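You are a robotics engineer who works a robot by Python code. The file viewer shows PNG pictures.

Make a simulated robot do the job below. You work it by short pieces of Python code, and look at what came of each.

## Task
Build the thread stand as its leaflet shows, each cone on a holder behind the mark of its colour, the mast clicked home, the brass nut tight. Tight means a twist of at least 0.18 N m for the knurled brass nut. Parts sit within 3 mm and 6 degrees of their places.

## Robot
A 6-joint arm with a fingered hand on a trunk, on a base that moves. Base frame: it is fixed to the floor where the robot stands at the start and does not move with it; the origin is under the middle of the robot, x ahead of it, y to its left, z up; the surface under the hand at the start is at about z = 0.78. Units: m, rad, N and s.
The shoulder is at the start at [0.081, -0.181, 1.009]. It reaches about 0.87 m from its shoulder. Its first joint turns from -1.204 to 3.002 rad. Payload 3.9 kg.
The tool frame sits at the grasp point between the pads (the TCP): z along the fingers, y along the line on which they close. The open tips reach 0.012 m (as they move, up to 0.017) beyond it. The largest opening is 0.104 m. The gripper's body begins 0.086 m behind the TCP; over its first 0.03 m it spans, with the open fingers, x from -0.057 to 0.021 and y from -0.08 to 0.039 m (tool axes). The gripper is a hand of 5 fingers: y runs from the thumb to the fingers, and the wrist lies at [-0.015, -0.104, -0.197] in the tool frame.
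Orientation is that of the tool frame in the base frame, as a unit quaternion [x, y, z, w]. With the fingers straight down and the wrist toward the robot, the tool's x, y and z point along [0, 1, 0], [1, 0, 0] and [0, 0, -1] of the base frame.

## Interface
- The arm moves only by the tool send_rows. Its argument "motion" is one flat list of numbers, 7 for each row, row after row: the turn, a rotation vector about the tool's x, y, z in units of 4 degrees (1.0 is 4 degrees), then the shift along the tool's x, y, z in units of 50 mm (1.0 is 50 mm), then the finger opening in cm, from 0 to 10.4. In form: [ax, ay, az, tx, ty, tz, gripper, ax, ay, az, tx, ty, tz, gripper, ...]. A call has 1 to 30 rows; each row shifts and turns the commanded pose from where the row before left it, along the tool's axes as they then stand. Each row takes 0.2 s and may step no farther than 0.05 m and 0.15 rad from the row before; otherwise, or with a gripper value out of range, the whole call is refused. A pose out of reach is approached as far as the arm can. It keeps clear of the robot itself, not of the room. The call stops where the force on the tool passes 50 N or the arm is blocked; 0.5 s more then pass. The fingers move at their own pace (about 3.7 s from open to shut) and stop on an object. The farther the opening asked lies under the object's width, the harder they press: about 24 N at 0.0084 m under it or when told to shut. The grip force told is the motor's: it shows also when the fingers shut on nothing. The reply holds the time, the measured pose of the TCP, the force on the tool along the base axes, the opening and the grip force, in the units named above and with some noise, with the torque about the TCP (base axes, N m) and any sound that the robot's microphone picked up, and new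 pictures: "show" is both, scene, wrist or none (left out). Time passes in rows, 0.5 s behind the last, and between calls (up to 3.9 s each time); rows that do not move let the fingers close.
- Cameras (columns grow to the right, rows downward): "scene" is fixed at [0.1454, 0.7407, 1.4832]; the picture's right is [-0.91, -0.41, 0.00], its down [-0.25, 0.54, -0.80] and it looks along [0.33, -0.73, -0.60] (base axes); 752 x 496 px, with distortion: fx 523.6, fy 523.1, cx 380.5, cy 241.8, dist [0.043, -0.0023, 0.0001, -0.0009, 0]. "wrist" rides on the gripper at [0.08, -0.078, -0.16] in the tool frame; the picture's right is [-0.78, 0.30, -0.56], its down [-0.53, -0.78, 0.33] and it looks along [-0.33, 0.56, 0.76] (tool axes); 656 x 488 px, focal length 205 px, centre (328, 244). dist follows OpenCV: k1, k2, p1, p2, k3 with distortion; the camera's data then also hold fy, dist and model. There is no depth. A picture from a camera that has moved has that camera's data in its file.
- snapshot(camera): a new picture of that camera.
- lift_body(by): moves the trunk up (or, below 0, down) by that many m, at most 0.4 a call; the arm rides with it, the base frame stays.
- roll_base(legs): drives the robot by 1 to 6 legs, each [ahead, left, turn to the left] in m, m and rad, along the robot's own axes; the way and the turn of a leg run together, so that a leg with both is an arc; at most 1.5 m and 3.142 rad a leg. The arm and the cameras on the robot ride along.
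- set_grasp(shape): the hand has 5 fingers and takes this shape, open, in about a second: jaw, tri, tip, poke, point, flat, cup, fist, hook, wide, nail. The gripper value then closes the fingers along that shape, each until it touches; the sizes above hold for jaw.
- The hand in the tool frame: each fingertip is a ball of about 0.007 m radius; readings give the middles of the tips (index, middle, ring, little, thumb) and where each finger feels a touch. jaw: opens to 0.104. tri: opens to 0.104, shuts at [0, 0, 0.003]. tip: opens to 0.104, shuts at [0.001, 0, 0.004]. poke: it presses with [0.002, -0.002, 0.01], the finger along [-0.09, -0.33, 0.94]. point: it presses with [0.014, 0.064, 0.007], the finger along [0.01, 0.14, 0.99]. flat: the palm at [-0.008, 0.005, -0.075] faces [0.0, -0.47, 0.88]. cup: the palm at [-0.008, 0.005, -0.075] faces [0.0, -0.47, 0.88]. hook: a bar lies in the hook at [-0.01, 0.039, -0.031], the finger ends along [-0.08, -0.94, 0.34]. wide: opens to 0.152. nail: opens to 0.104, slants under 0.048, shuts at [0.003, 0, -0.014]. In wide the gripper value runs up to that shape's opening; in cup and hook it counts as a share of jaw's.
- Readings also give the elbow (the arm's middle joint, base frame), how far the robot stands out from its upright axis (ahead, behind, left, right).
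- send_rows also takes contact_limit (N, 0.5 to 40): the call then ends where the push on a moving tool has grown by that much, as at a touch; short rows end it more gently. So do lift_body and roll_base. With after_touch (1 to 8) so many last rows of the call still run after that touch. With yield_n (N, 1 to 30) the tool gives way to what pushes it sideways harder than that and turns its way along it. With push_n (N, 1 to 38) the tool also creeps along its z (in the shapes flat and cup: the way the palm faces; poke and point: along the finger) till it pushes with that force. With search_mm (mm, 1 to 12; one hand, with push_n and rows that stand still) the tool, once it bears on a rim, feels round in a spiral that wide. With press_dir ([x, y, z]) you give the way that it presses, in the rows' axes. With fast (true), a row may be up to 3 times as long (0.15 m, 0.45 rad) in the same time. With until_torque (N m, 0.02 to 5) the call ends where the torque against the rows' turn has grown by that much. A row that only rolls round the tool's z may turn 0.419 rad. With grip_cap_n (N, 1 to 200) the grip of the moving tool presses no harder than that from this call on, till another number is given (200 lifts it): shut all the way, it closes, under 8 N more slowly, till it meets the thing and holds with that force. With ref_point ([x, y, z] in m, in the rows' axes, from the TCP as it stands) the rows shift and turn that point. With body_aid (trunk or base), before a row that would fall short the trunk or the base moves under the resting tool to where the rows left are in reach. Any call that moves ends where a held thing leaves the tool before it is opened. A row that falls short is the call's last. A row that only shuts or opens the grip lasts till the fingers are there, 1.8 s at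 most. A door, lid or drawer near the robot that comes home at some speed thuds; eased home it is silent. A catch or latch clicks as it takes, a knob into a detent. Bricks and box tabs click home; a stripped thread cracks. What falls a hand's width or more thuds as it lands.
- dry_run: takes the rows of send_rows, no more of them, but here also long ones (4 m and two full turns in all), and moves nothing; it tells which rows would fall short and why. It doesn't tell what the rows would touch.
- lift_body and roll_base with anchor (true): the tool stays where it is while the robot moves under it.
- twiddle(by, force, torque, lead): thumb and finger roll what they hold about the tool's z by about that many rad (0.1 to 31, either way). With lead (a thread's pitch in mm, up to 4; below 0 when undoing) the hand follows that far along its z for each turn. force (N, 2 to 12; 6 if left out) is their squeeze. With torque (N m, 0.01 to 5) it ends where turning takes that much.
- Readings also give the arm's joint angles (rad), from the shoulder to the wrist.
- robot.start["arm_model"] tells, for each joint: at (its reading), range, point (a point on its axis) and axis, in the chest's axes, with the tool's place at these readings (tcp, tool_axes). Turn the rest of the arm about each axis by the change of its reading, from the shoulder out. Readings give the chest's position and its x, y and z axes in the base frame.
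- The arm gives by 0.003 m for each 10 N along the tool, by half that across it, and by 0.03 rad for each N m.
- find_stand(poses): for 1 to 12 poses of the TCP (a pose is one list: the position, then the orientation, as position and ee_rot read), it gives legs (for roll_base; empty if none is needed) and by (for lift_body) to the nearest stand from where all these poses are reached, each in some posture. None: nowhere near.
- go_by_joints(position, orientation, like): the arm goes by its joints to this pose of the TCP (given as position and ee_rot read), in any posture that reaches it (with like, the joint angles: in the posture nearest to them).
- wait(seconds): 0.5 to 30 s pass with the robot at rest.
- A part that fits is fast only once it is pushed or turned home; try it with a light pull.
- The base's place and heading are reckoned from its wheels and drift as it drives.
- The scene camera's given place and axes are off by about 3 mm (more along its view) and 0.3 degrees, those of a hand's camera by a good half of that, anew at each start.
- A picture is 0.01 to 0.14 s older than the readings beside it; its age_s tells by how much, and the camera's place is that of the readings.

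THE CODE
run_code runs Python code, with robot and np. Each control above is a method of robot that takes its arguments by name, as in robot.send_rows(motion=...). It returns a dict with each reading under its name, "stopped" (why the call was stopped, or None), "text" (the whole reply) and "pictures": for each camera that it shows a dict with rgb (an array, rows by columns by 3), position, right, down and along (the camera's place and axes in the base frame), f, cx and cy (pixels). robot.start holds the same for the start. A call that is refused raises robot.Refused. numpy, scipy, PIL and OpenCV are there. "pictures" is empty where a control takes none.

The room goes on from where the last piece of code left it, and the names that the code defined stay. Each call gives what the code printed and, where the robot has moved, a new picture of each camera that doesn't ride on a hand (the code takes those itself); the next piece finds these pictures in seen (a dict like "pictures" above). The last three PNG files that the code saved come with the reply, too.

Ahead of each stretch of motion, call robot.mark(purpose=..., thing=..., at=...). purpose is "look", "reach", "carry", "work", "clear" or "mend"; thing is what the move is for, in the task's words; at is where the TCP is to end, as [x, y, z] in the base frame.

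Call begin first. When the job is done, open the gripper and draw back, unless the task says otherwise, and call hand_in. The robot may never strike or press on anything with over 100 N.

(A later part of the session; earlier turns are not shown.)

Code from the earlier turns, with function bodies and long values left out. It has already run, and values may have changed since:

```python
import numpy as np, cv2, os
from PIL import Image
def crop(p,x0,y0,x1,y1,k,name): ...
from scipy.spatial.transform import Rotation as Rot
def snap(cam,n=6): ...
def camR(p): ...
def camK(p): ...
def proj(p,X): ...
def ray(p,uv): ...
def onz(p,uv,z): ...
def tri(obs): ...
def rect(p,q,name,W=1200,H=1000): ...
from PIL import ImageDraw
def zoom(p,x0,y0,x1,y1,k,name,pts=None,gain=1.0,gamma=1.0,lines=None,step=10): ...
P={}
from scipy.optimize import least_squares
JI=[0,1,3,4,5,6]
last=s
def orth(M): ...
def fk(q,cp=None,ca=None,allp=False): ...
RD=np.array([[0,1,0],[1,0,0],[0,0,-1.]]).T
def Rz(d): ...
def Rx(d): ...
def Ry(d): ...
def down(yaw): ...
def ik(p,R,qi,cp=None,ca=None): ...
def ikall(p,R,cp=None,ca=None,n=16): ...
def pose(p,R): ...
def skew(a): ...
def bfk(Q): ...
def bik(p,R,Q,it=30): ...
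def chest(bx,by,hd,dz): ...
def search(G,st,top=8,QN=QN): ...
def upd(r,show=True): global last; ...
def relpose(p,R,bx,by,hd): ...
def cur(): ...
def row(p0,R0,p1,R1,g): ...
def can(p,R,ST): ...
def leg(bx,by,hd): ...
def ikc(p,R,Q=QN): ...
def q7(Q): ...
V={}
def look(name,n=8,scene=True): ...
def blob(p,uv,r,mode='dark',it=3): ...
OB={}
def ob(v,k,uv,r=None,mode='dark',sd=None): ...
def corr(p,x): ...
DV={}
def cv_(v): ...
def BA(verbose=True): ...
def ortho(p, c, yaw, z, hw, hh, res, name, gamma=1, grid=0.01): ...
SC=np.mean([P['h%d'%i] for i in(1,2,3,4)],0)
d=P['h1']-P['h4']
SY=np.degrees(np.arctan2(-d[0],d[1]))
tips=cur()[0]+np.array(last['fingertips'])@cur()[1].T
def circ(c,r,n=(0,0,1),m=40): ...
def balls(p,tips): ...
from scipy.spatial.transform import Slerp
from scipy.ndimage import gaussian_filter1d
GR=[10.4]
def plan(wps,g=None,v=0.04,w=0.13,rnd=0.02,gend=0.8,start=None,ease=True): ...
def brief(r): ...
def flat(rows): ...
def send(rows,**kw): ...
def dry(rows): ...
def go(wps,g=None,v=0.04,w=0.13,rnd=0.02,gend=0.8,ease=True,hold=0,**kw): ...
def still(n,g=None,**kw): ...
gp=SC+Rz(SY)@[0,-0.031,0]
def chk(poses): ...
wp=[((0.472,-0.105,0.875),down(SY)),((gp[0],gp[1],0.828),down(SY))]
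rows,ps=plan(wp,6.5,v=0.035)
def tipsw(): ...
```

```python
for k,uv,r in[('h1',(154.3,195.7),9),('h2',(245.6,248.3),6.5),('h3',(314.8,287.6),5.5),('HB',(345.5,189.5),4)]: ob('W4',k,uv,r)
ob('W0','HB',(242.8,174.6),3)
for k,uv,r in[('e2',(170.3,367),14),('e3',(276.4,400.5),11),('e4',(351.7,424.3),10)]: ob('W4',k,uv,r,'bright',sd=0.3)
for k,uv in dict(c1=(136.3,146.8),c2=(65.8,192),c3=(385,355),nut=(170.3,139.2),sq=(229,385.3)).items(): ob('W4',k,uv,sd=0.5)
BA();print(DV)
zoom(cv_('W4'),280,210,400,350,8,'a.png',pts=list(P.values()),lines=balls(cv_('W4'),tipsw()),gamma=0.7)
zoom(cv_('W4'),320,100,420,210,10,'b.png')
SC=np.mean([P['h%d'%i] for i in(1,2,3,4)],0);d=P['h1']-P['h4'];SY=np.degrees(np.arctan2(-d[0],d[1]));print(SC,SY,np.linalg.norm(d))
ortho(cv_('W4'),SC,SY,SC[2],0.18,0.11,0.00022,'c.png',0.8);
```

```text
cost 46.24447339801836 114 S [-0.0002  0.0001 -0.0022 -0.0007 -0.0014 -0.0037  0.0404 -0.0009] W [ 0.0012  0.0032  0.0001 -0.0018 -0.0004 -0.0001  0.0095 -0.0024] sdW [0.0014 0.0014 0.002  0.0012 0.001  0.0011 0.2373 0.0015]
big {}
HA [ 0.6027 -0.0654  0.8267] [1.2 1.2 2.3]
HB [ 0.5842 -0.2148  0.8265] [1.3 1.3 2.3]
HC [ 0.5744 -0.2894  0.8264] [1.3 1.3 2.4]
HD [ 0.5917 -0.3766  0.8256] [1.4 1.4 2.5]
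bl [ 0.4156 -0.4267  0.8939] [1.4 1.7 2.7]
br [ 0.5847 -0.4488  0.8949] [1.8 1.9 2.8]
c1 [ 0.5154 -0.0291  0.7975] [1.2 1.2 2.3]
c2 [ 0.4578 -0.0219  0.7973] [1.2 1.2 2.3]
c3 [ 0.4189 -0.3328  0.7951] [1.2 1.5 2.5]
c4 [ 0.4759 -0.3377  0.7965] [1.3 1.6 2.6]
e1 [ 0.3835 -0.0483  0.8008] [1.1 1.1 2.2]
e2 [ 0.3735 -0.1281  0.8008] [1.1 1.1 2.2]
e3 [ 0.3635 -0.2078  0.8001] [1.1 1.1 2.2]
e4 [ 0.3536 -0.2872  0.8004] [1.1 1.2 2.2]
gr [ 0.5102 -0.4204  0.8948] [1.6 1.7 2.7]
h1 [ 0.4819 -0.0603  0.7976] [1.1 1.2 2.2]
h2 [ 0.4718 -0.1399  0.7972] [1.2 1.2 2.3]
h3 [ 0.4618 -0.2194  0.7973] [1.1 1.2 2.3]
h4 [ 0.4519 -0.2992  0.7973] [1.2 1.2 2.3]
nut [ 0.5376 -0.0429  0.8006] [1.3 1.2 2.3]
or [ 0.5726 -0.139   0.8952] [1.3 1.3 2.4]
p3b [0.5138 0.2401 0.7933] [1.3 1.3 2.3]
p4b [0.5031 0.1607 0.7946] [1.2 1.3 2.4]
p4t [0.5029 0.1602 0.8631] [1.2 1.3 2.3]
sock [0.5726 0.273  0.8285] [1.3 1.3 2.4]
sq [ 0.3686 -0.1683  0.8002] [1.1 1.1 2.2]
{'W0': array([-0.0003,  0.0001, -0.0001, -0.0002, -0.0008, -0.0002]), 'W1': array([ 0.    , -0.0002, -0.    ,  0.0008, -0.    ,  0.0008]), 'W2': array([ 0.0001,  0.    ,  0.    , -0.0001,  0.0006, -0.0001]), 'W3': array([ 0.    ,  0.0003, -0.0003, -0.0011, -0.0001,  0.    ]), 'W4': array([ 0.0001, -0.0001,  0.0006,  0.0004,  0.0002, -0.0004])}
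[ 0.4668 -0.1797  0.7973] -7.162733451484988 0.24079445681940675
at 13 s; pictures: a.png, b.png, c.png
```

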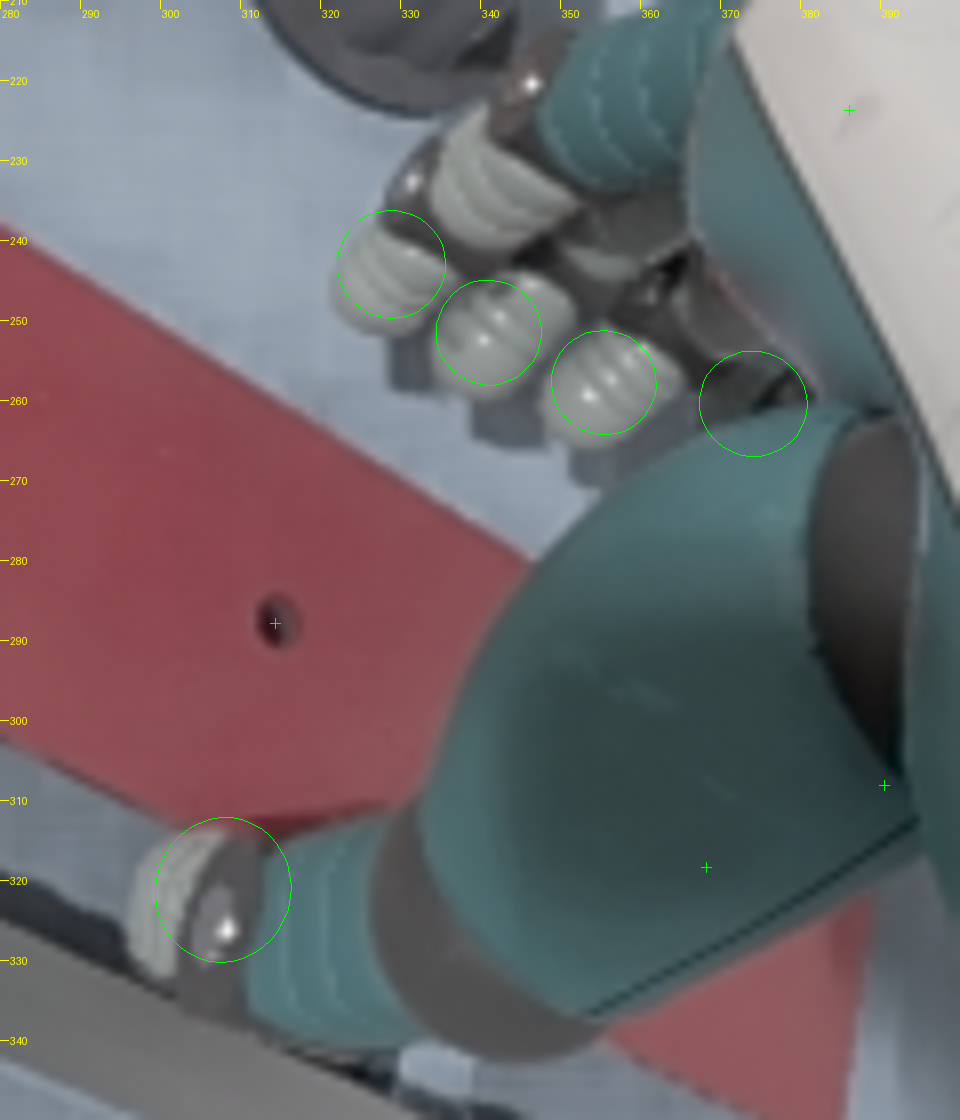

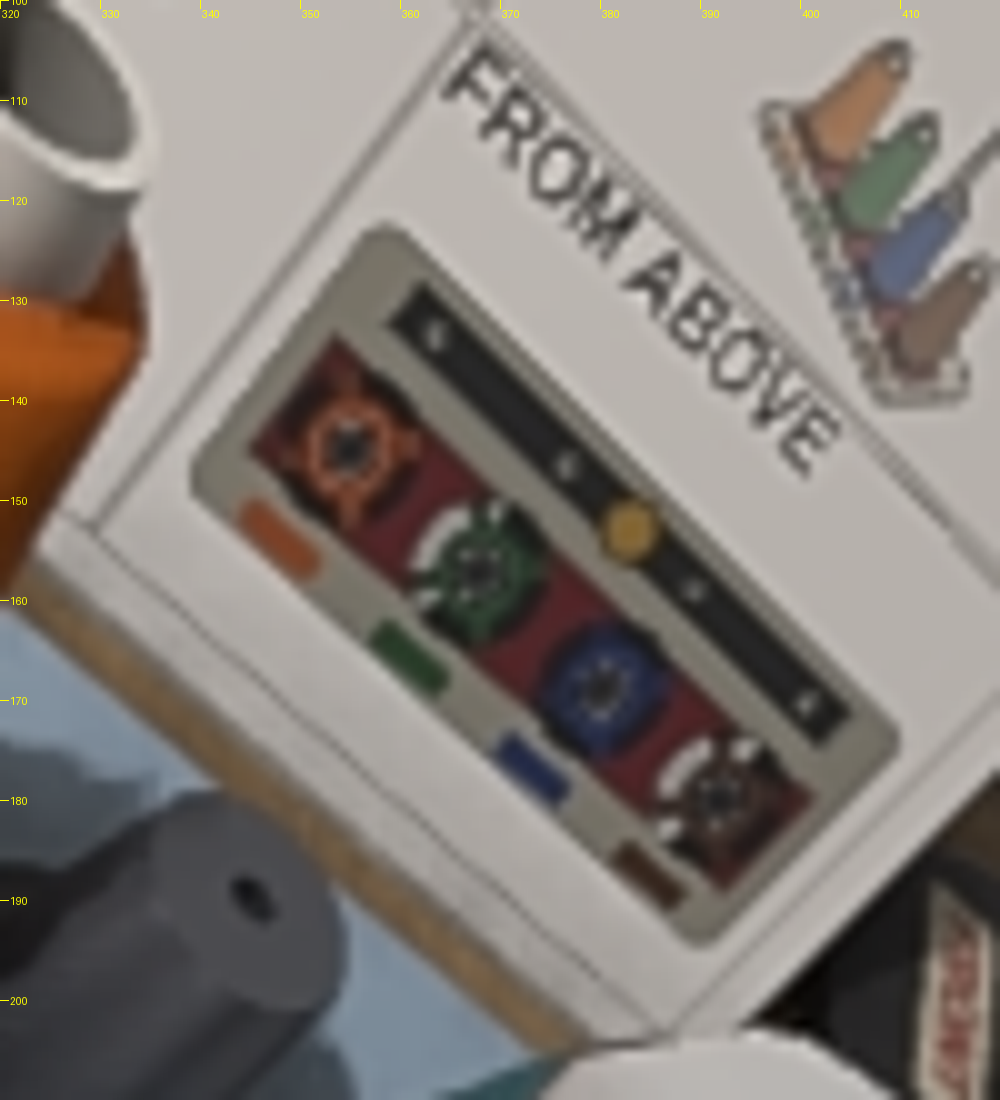

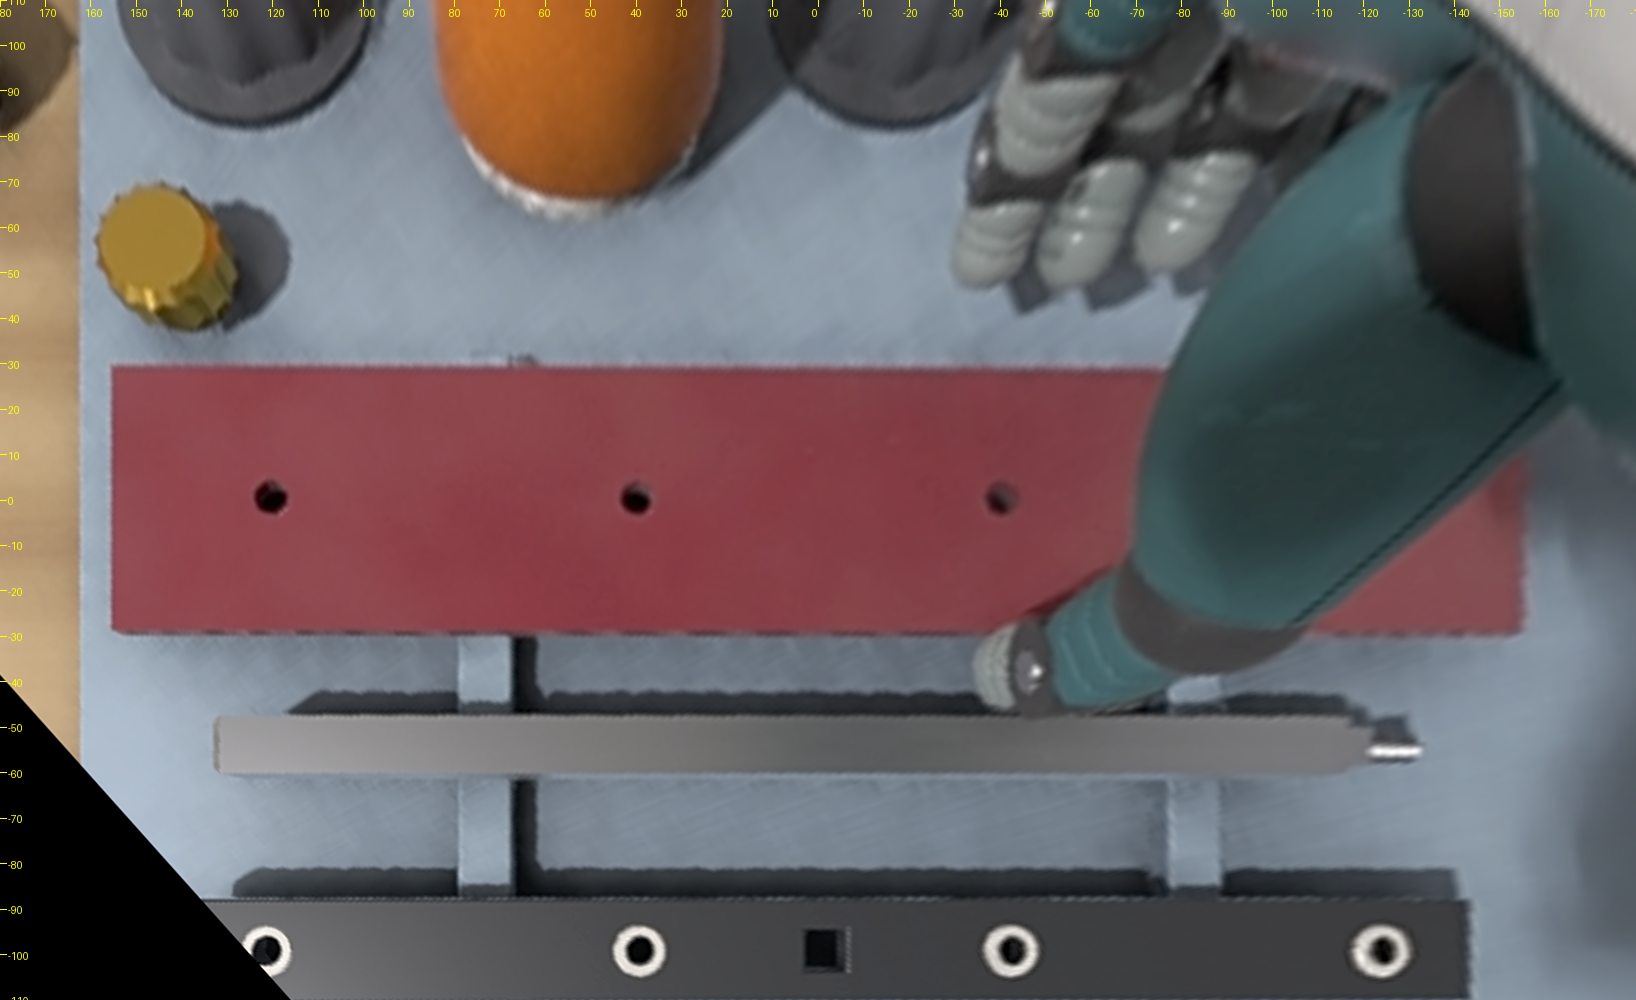

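```python
def cur():
    return np.array(last['position']),Rot.from_quat(last['ee_rot']).as_matrix()
SY=-7.25
gp=SC+Rz(SY)@[0.0008,-0.030,0]
go([((gp[0],gp[1],0.818),down(SY)),(gp[0],gp[1],0.8005)],6.5,v=0.006,rnd=0.004,ease=False,contact_limit=3);print(gp)
W5,S5=look('5')
zoom(cv_('W5'),270,210,400,360,7,'a.png',pts=list(P.values()),lines=balls(cv_('W5'),tipsw()),gamma=0.7)
zoom(cv_('S5'),390,185,470,255,12,'c.png',lines=balls(cv_('S5'),tipsw()),gamma=0.7)
```

```text
time_s: 15.6 | position: [0.4629, -0.21, 0.8004] | force: [0.9, 0.8, 1.1] | moment: [-0.04, -0.04, 0.03] | finger_gap: 0.0667 | finger_force: 0.0 | fingertips: [[0.0062, 0.0397, 0.0044], [-0.0108, 0.0399, 0.0049], [-0.0272, 0.0403, 0.0], [-0.0415, 0.0417, -0.0121], [0.0, -0.0408, 0.0027]] | touch: [-, [-0.007, 0.0397, 0.0123], -, -, -] | joint angles: [-0.625, 0.885, 0.0, 1.606, 0.096, -0.588, 1.26] | joints allow a turn about the tool's z of: [2.793, -0.349]
   yaw -6.97 z [-0.0043 -0.0012 -1.    ] stopped None
[ 0.4638 -0.2096  0.7973]
at 16 s; pictures: scene, a.png, c.png
```

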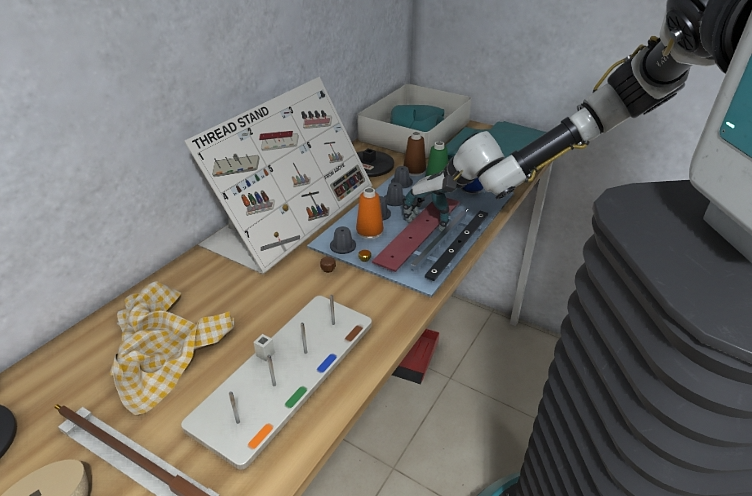

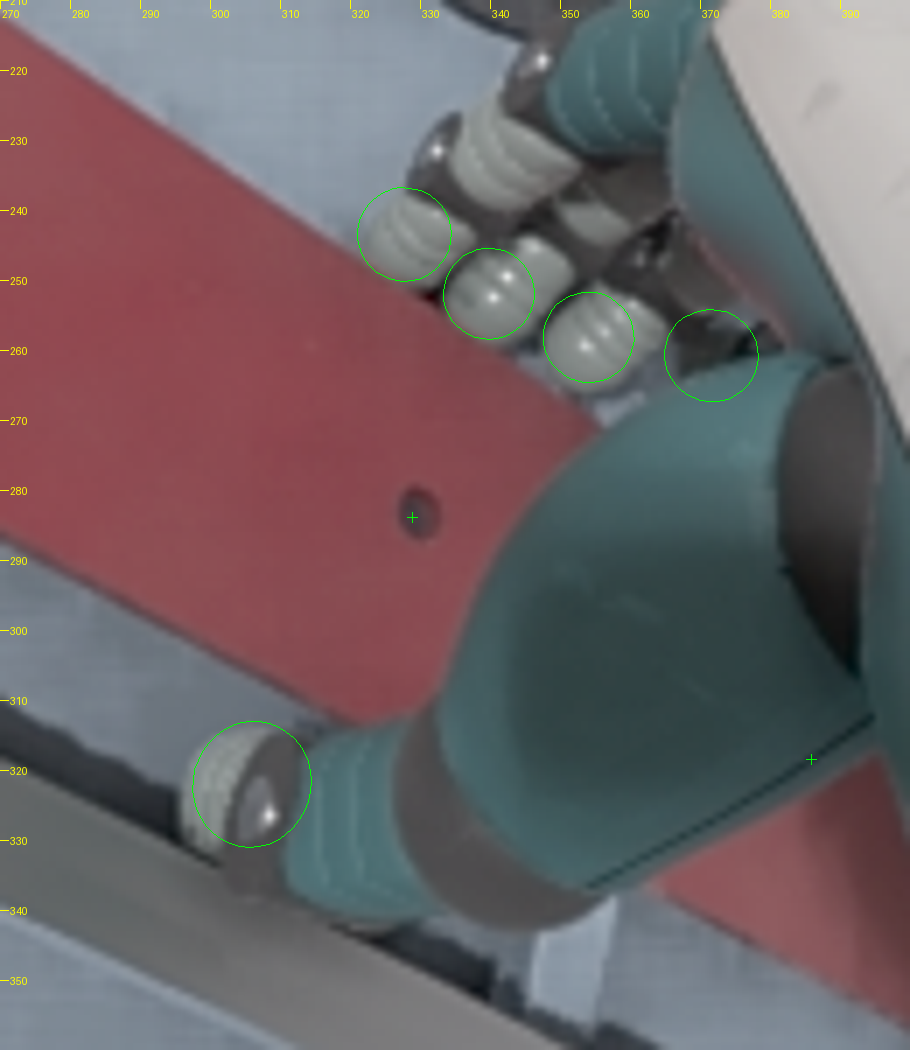

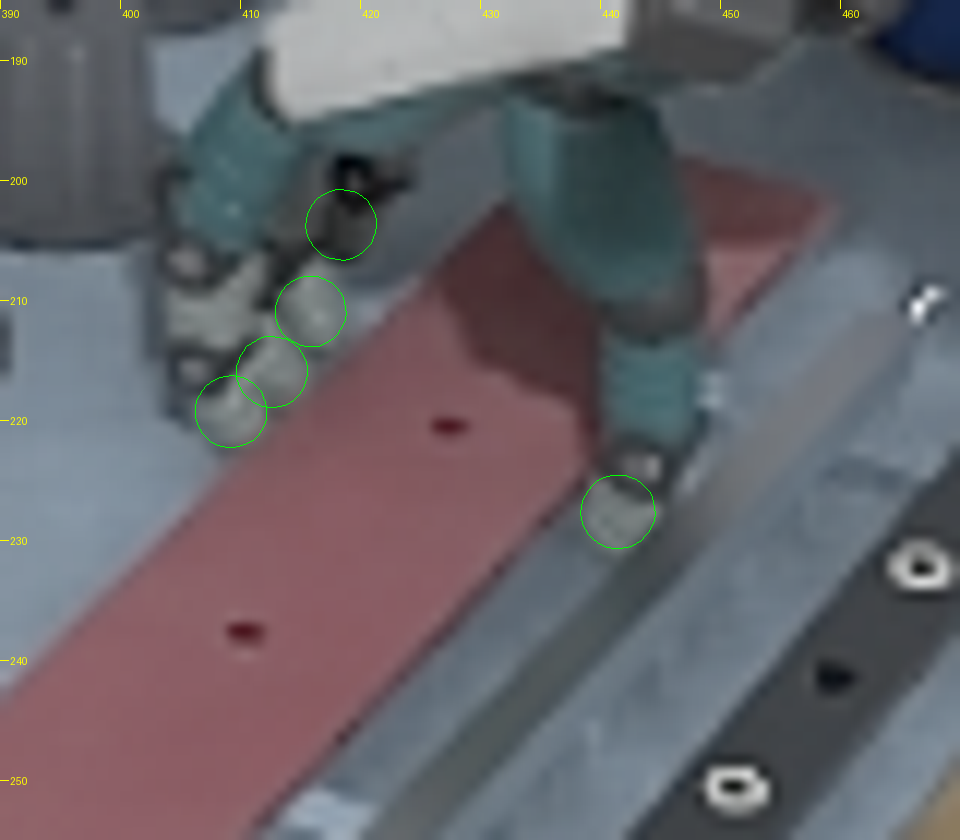

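```python
ob('S0','m1',(431,295.5));ob('W0','m1',(47.5,181));ob('W3','m1',(181,389.5));ob('S0','m2',(307,246));ob('W0','m2',(193,117.3));ob('W3','m2',(283,214))
BA(['m1','m2','h2'])
def onplane(p,uv,o,n):
    v=ray(p,uv);return p['position']+v*np.dot(np.array(o)-p['position'],n)/np.dot(v,n)
def totool(w,X): return (np.array(X)-w['tcp'])@w['R']
w=cv_('W4')
for uv,x in[((338.7,265),-0.007),((347.5,266),-0.015),((328.5,258.5),0.010),((351.5,270),-0.023)]:
    print(totool(w,onplane(w,uv,w['tcp']+w['R'][:,0]*x,w['R'][:,0])),totool(w,onplane(V['W4'],uv,w['tcp']+w['R'][:,0]*x,w['R'][:,0])))
zoom(cv_('W5'),0,100,300,400,4,'a.png',gamma=0.7)
zoom(cv_('S4'),365,245,425,280,20,'b.png',gamma=0.7,lines=[[P['c1'],P['c2']],[P['c1']-[0,0,.004],P['c2']-[0,0,.004]]])
```

```text
cost 47.427368433566365 120 S [-0.     -0.0001 -0.0025 -0.001  -0.0015 -0.0039  0.0368 -0.0009] W [ 0.0011  0.0032  0.0002 -0.0019 -0.0003 -0.0001  0.0267 -0.0024] sdW [0.0013 0.0014 0.002  0.0012 0.001  0.0011 0.2351 0.0015]
big {}
h2 [ 0.4718 -0.1399  0.7971] [1.2 1.2 2.3]
m1 [0.3695 0.0038 0.7833] [1.2 1.2 2.3]
m2 [ 0.6764 -0.0334  0.7831] [1.5 1.4 2.5]
[-0.007   0.0173 -0.0056] [-0.007   0.0225 -0.0013]
[-0.015   0.02   -0.0085] [-0.015   0.0251 -0.0048]
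[ 0.01    0.0112 -0.0149] [ 0.01    0.0169 -0.0098]
[-0.023  0.021 -0.005] [-0.023   0.0259 -0.0015]
at 16 s; pictures: a.png, b.png
```

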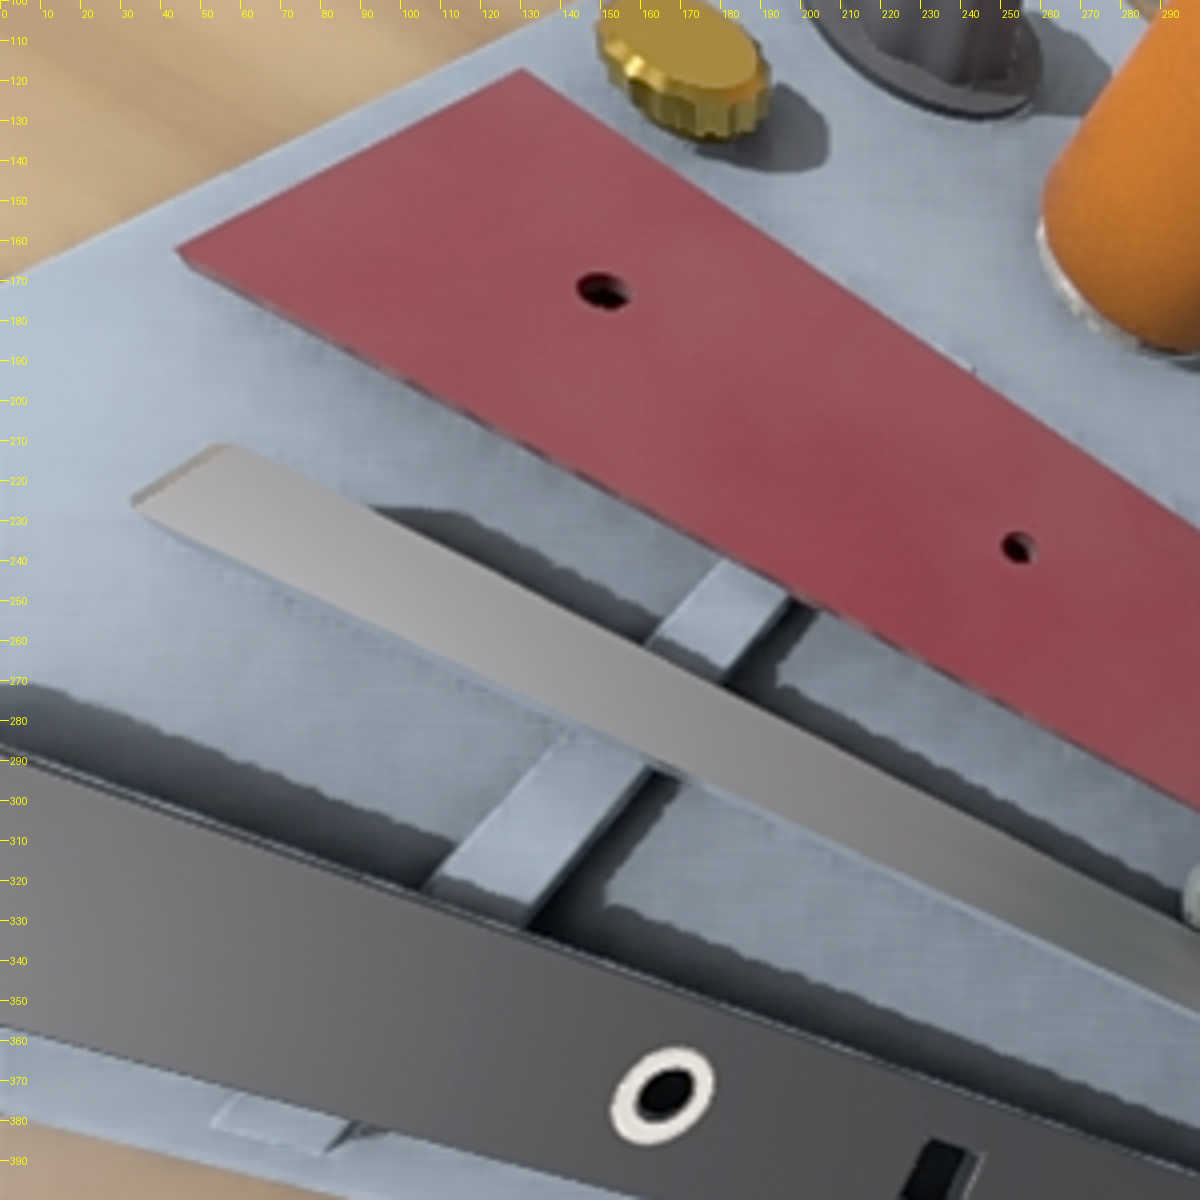

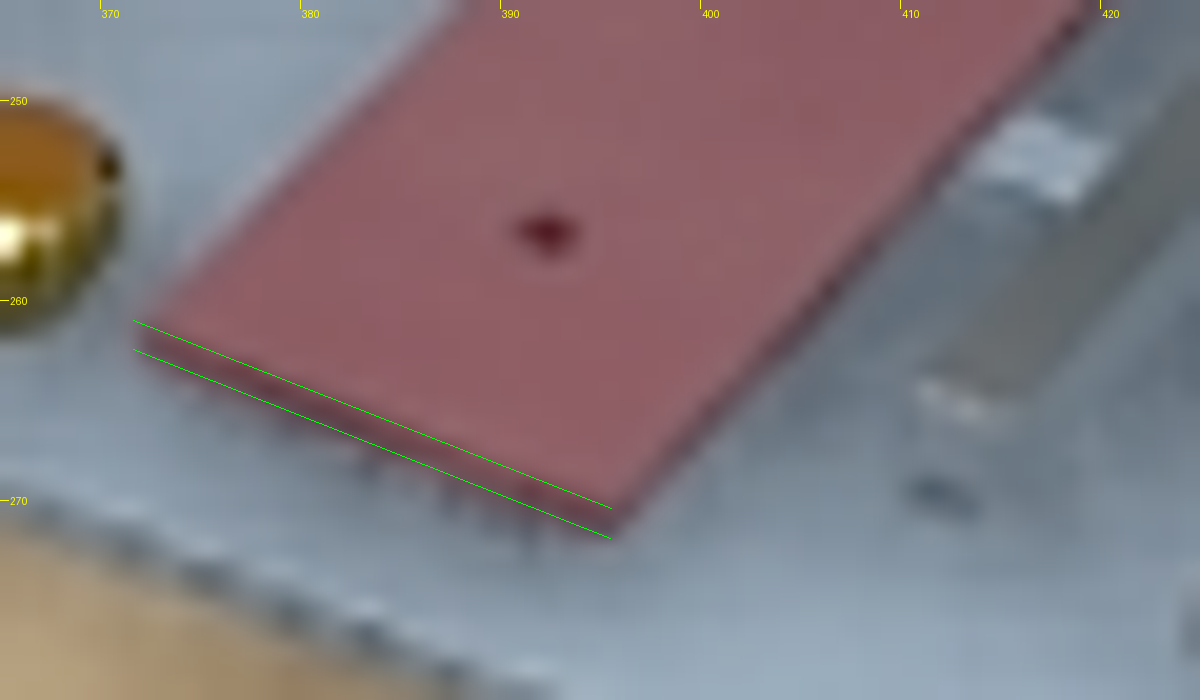

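```python
send([[0,0,0,0,0.01,-0.016,4.6]]+[[0]*6+[4.6]]*2,grip_cap_n=14)
W6,S6=look('6',4)
zoom(cv_('W6'),0,80,450,430,3.4,'a.png',pts=list(P.values()),lines=balls(cv_('W6'),tipsw()),gamma=0.7,step=20)
```

```text
time_s: 16.9 | position: [0.4631, -0.2099, 0.8005] | force: [0.2, -0.6, -0.1] | mean force: [-0.28, 0.22, -0.13] | moment: [0.01, -0.06, 0.0] | finger_gap: 0.0521 | finger_force: 13.7 | fingertips: [[0.0061, 0.0334, 0.0038], [-0.0112, 0.0335, 0.0045], [-0.0275, 0.0339, -0.0007], [-0.0416, 0.0294, -0.0117], [0.0007, -0.0345, 0.0029]] | touch: [[0.0069, 0.0304, 0.0052], [-0.0107, 0.0292, 0.004], [-0.0275, 0.0286, -0.0001], -, [0.0004, -0.028, 0.0031]] | joint angles: [-0.628, 0.89, 0.0, 1.609, 0.096, -0.588, 1.265] | joints allow a turn about the tool's z of: [2.793, -0.349]
   yaw -6.97 z [-0.0043 -0.0012 -1.    ] stopped None
at 17 s; pictures: scene, a.png
```

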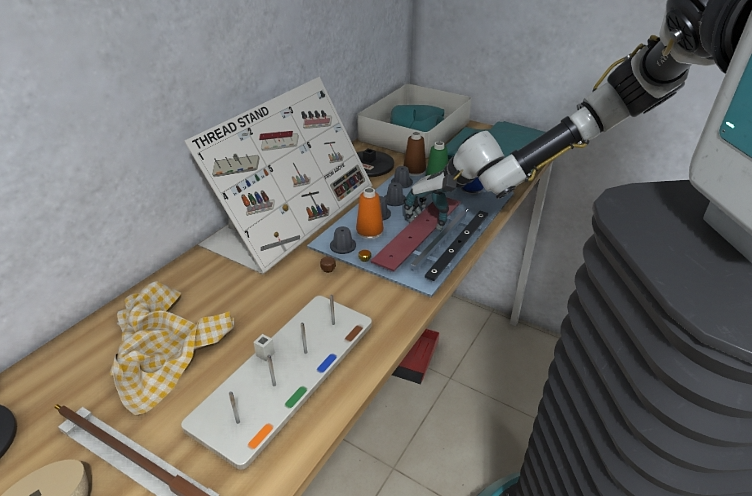

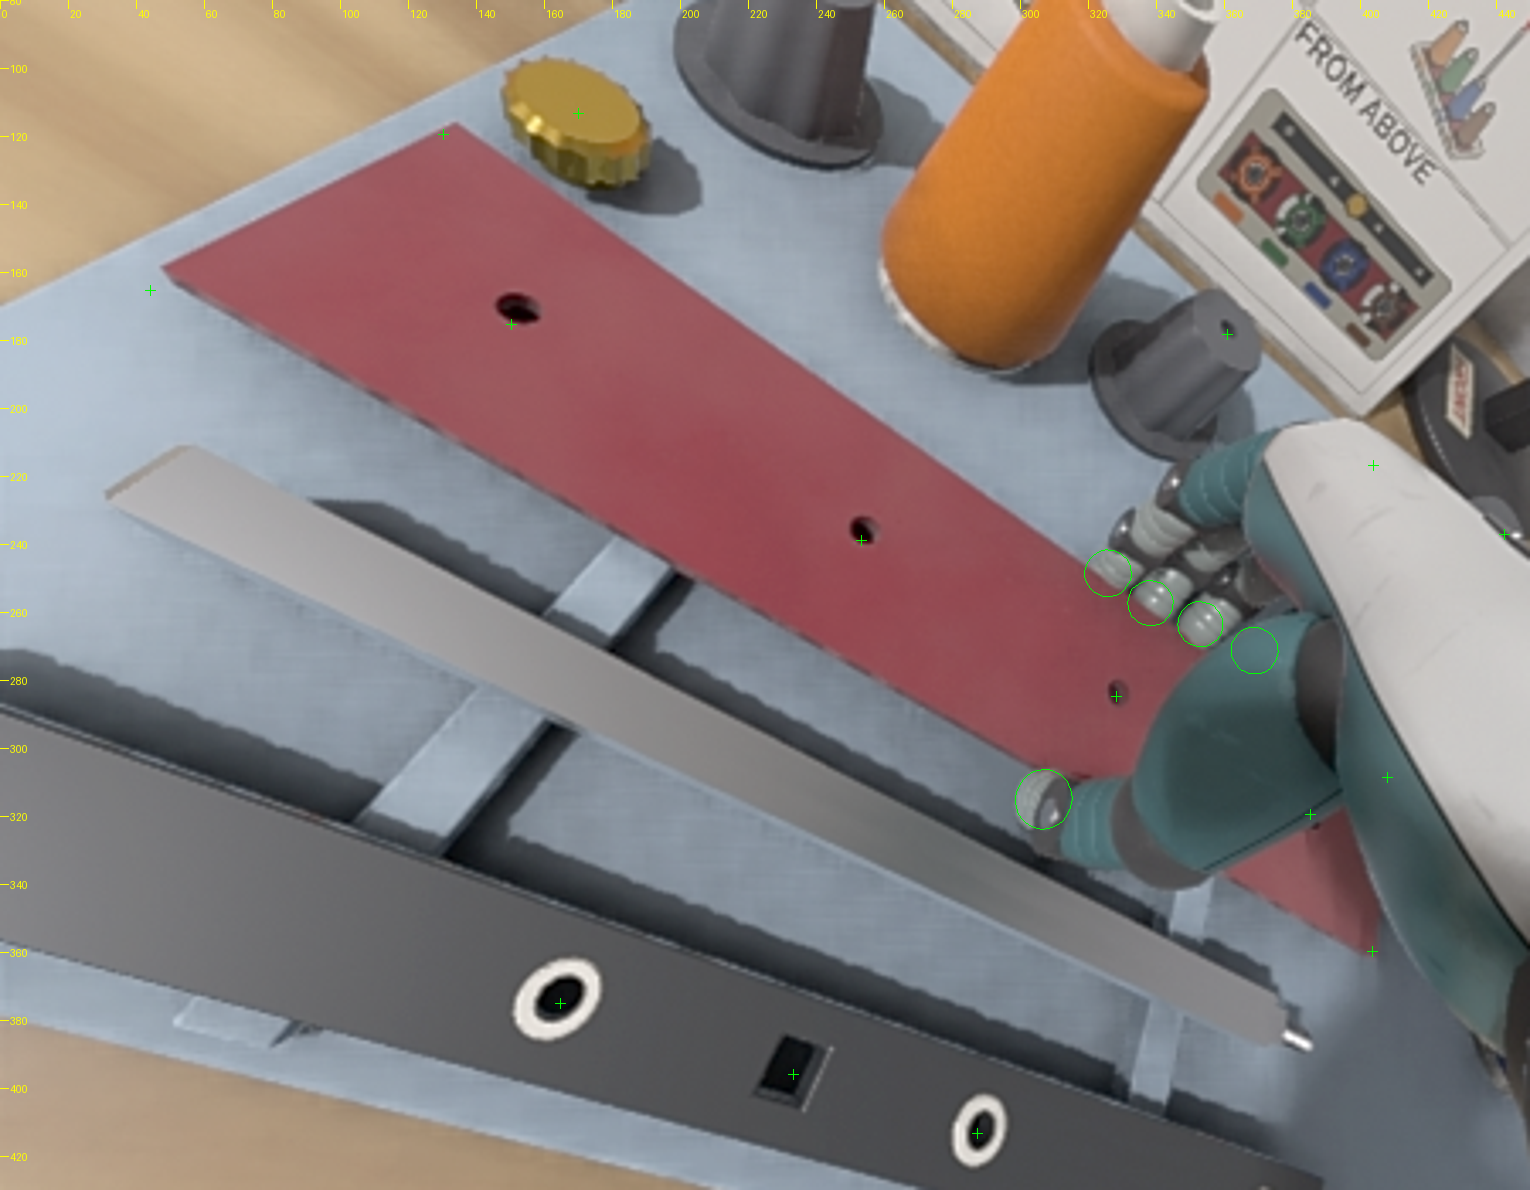

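```python
robot.mark(purpose='carry',thing='red strip',at=[0.515,0.25,0.815])
wp=[(0.464,-0.208,0.828),(0.474,-0.14,0.868),(0.484,-0.06,0.897)]
rows,ps=plan(wp,v=0.03,rnd=0.012);print(chk(ps),dry(rows))
go(wp,v=0.03,rnd=0.012)
W7,S7=look('7',6)
zoom(cv_('W7'),0,60,450,430,3.2,'a.png',pts=list(P.values()),gamma=0.8,step=20)
```

```text
([0.059, 0.05, 0.048, 0.049, 0.054, 0.062, 0.07, 0.074, 0.075], array([-0.3 ,  0.66,  1.97,  0.1 , -1.21,  0.99])) every row is in reach
time_s: 19.1 | position: [0.4854, -0.0598, 0.8972] | force: [0.3, 0.5, -0.3] | moment: [-0.01, -0.01, 0.02] | finger_gap: 0.0515 | finger_force: 13.8 | fingertips: [[0.0061, 0.0334, 0.0038], [-0.0112, 0.0335, 0.0045], [-0.0275, 0.0339, -0.0007], [-0.0416, 0.0294, -0.0117], [-0.0002, -0.0333, 0.0032]] | touch: [[0.006, 0.0291, 0.0045], [-0.0106, 0.0291, 0.0045], [-0.028, 0.0293, 0.0001], -, [-0.0007, -0.0288, 0.0032]] | joint angles: [-0.298, 0.656, 0.0, 1.981, 0.093, -1.223, 0.986] | joints allow a turn about the tool's z of: [1.396, -2.618]
   yaw -6.90 z [-0.006  -0.0053 -1.    ] stopped None
at 19 s; pictures: scene, a.png
```

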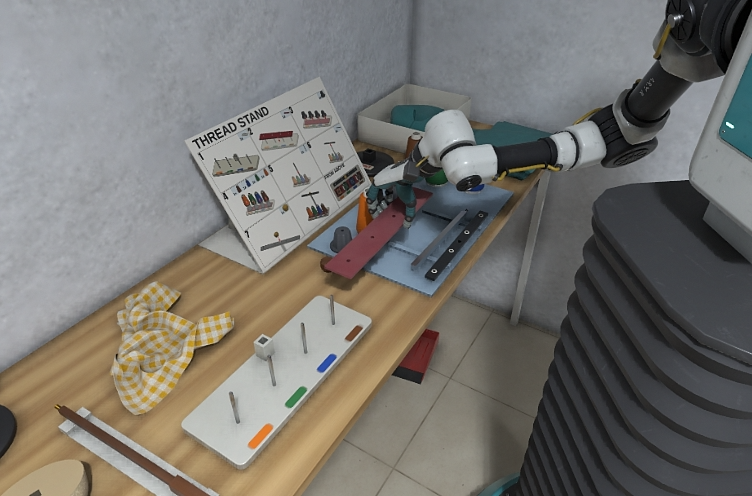

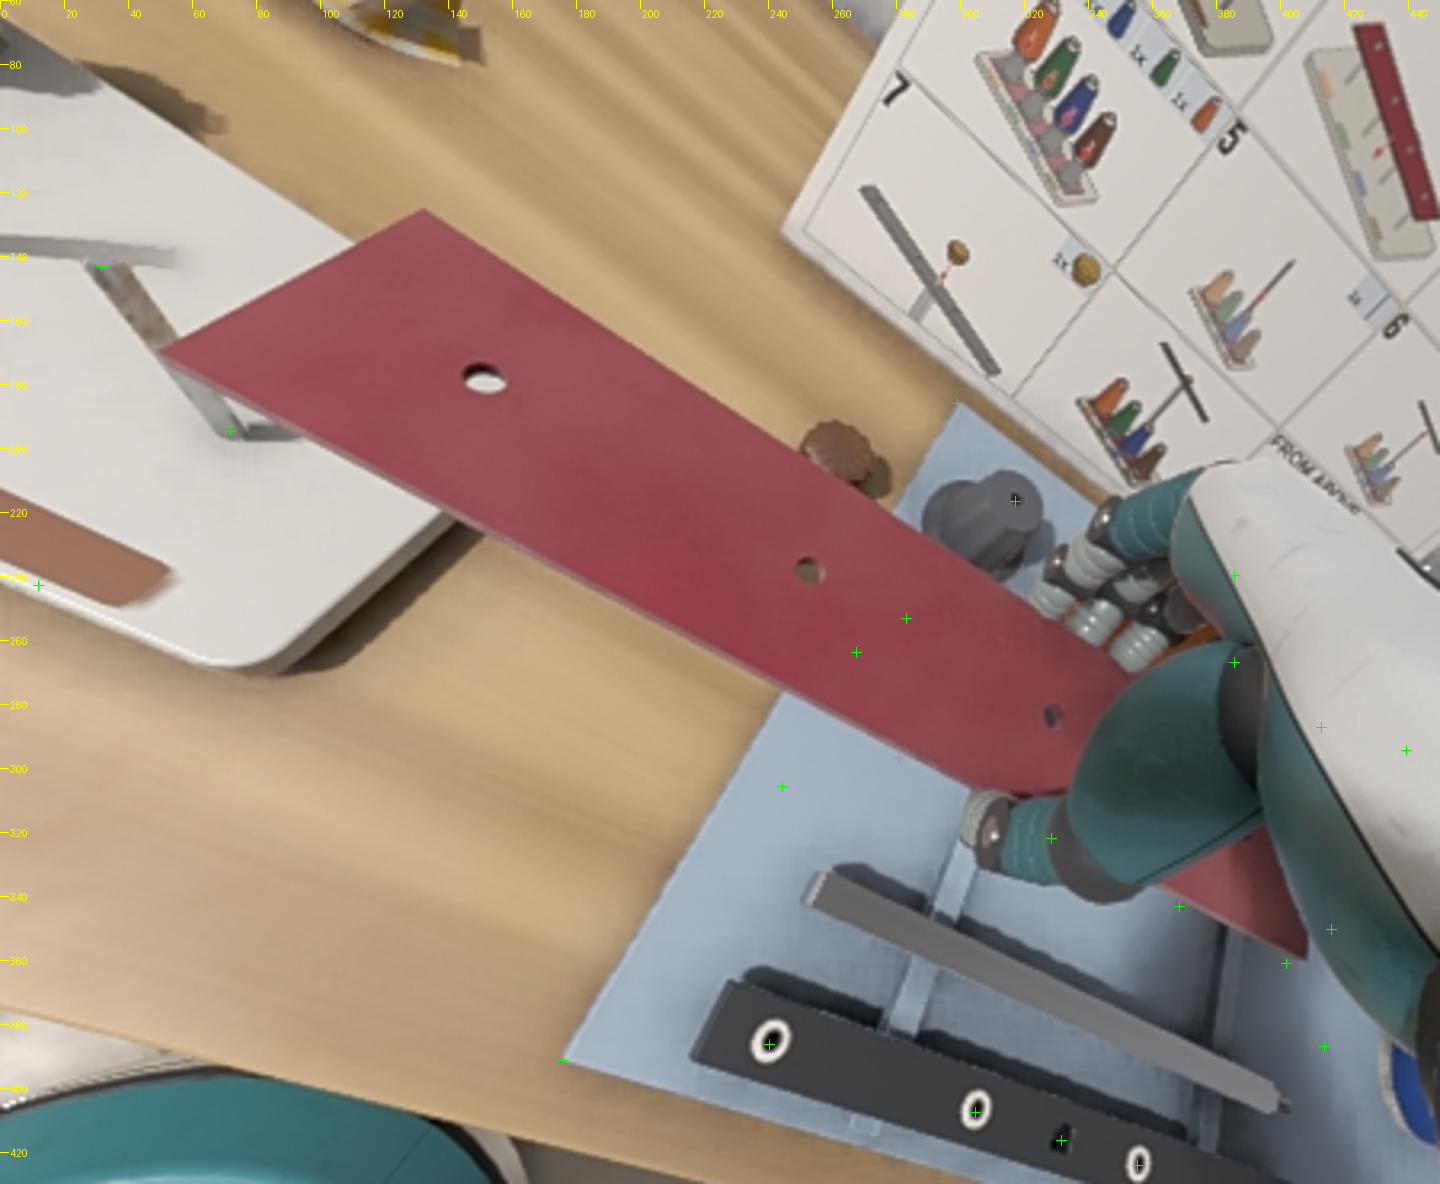

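```python
from scipy.spatial import ConvexHull
from scipy.ndimage import map_coordinates
def samp(p,uv):
    a=p['rgb'];uv=np.asarray(uv);sh=uv.shape[:-1];uv=uv.reshape(-1,2)
    return np.stack([map_coordinates(a[...,c].astype(np.float32),[uv[:,1]-.5,uv[:,0]-.5],order=1,mode='nearest') for c in range(3)],-1).reshape(*sh,3)
def edges(p,X,test=None,R=3.0,step=1.5,minc=14,mask=None,d=1.5):
    uv=proj(p,X);h=ConvexHull(uv).vertices;a=h;b=np.roll(h,-1);L=np.linalg.norm(uv[b]-uv[a],axis=1);cs=np.r_[0,np.cumsum(L)]
    t=np.arange(step/2,cs[-1],step);i=np.searchsorted(cs,t)-1;fr=(t-cs[i])/L[i];ia=a[i];ib=b[i]
    tg=(uv[ib]-uv[ia])/L[i][:,None];n=np.c_[tg[:,1],-tg[:,0]];c=uv[ia]+fr[:,None]*(uv[ib]-uv[ia])
    o=np.arange(-R-d-1,R+d+1.01,0.25);pr=samp(p,c[:,None]+o[None,:,None]*n[:,None]);k=int(d*4);out=[];H,W=p['rgb'].shape[:2]
    for j in range(len(t)):
        if not(3<c[j,0]<W-3 and 3<c[j,1]<H-3): continue
        if mask is not None and not mask(c[j]): continue
        g=np.linalg.norm(pr[j,4:]-pr[j,:-4],axis=1);idx=np.arange(k+2,len(o)-k-2);sc=g[idx-2]
        if test is not None: sc=sc*test(pr[j,idx-k],pr[j,idx+k])
        m=sc.argmax()
        if sc[m]<minc*0.5 or m in(0,len(sc)-1): continue
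        m=idx[m];dv=pr[j,m+k]-pr[j,m-k]
        if np.linalg.norm(dv)<minc: continue
        y=(pr[j,m-k:m+k+1]-pr[j,m-k])@dv/(dv@dv);z=np.where((y[:-1]<.5)&(y[1:]>=.5))[0]
        if len(z)!=1: continue
        z=z[0];off=o[m-k+z]+0.25*(.5-y[z])/(y[z+1]-y[z]);out.append((ia[j],ib[j],*(c[j]+off*n[j])))
    return np.array(out).reshape(-1,4)
def eres(p,X,E):
    uv=proj(p,X);a=uv[E[:,0].astype(int)];b=uv[E[:,1].astype(int)];t=b-a;t/=np.linalg.norm(t,axis=1)[:,None]
    return (E[:,2]-a[:,0])*t[:,1]-(E[:,3]-a[:,1])*t[:,0]
def fit(items,x0,sd0,Rs=(5,3,2,1.5),extra=None,quiet=False):
    # items: (picture, model(x)->points, kwargs for edges)
    x=np.array(x0,float);sd0=np.array(sd0,float)
    for R in Rs:
        Es=[edges(p,m(x),R=R,**kw) for p,m,kw in items]
        f=lambda y:np.concatenate([eres(p,m(y),E)/0.3 for (p,m,kw),E in zip(items,Es) if len(E)]+[(y-x0)/sd0]+([extra(y)] if extra else []))
        r=least_squares(f,x,loss='cauchy',f_scale=max(1,R/1.5),x_scale=sd0);x=r.x
    if not quiet: print('  edges',[(len(E),round(float(np.median(np.abs(eres(p,m(x),E)))),2)) if len(E) else 0 for (p,m,kw),E in zip(items,Es)])
    return x,Es
def outline(p,X):
    h=ConvexHull(proj(p,X)).vertices;return X[np.r_[h,h[0]]]
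def rv(x): return Rot.from_rotvec(x).as_matrix()
def box(a,b,c0,c1): return np.array([[i*a,j*b,k] for i in(-1,1) for j in(-1,1) for k in(c0,c1)])
red=lambda a:(a[...,0]>1.25*a[...,1])&(a[...,2]>a[...,1]-3)
redtest=lambda i,o:red(i)&~red(o)
def handmask(c): return not(c[0]>296 and c[1]>235 and not (c[1]>340 and 366<c[0]<412))
def stripfit(wn,sn,x0=None):
    w=cv_(wn);sc=cv_(sn);tc,R=w['tcp'],w['R']
    Rs=R@RD.T
    if x0 is None: x0=np.r_[tc+Rs@[0,0.03,-0.001],Rot.from_matrix(Rs).as_rotvec(),0.029,0.155]
    m=lambda x:x[:3]+box(x[6],x[7],-0.004,0)@rv(x[3:6]).T
    ut=proj(sc,tc+Rs@[0,0.03,0])[0]
    x,E=fit([(w,m,dict(test=redtest,mask=handmask)),(sc,m,dict(test=redtest,mask=lambda c:c[1]>ut[1]+3,step=1.0))],x0,[.01]*3+[.1]*3+[.0005,.001],Rs=(8,5,3,2,1.5))
    print('strip',x[:3],np.degrees(Rot.from_rotvec(x[3:6]).as_euler('ZYX')),x[6:],'in tool',totool(w,x[:3]),np.degrees(Rot.from_matrix(Rs.T@rv(x[3:6])).as_euler('ZYX')))
    return x,m
x,m=stripfit('W7','S7')
HO=np.array([[0,0.12-0.08*i,0] for i in range(4)])
def holes(x): return x[:3]+HO@rv(x[3:6]).T
print(holes(x))
zoom(cv_('W7'),0,100,450,400,3.4,'a.png',lines=[outline(cv_('W7'),m(x))]+[circ(h,0.0035) for h in holes(x)],step=20)
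zoom(cv_('S7'),315,175,440,290,9,'b.png',lines=[outline(cv_('S7'),m(x))]+[circ(h,0.0035) for h in holes(x)])
```

```text
edges [(411, 0.08), (157, 0.26)]
strip [ 0.4905 -0.031   0.8915] [-7.3118  0.6022 -1.7756] [0.0294 0.1576] in tool [0.0293 0.0017 0.0055] [-0.4143  0.3005 -1.4302]
[[ 0.5058  0.088   0.8878]
 [ 0.4956  0.0087  0.8903]
 [ 0.4855 -0.0706  0.8928]
 [ 0.4753 -0.1499  0.8953]]
at 19 s; pictures: a.png, b.png
```

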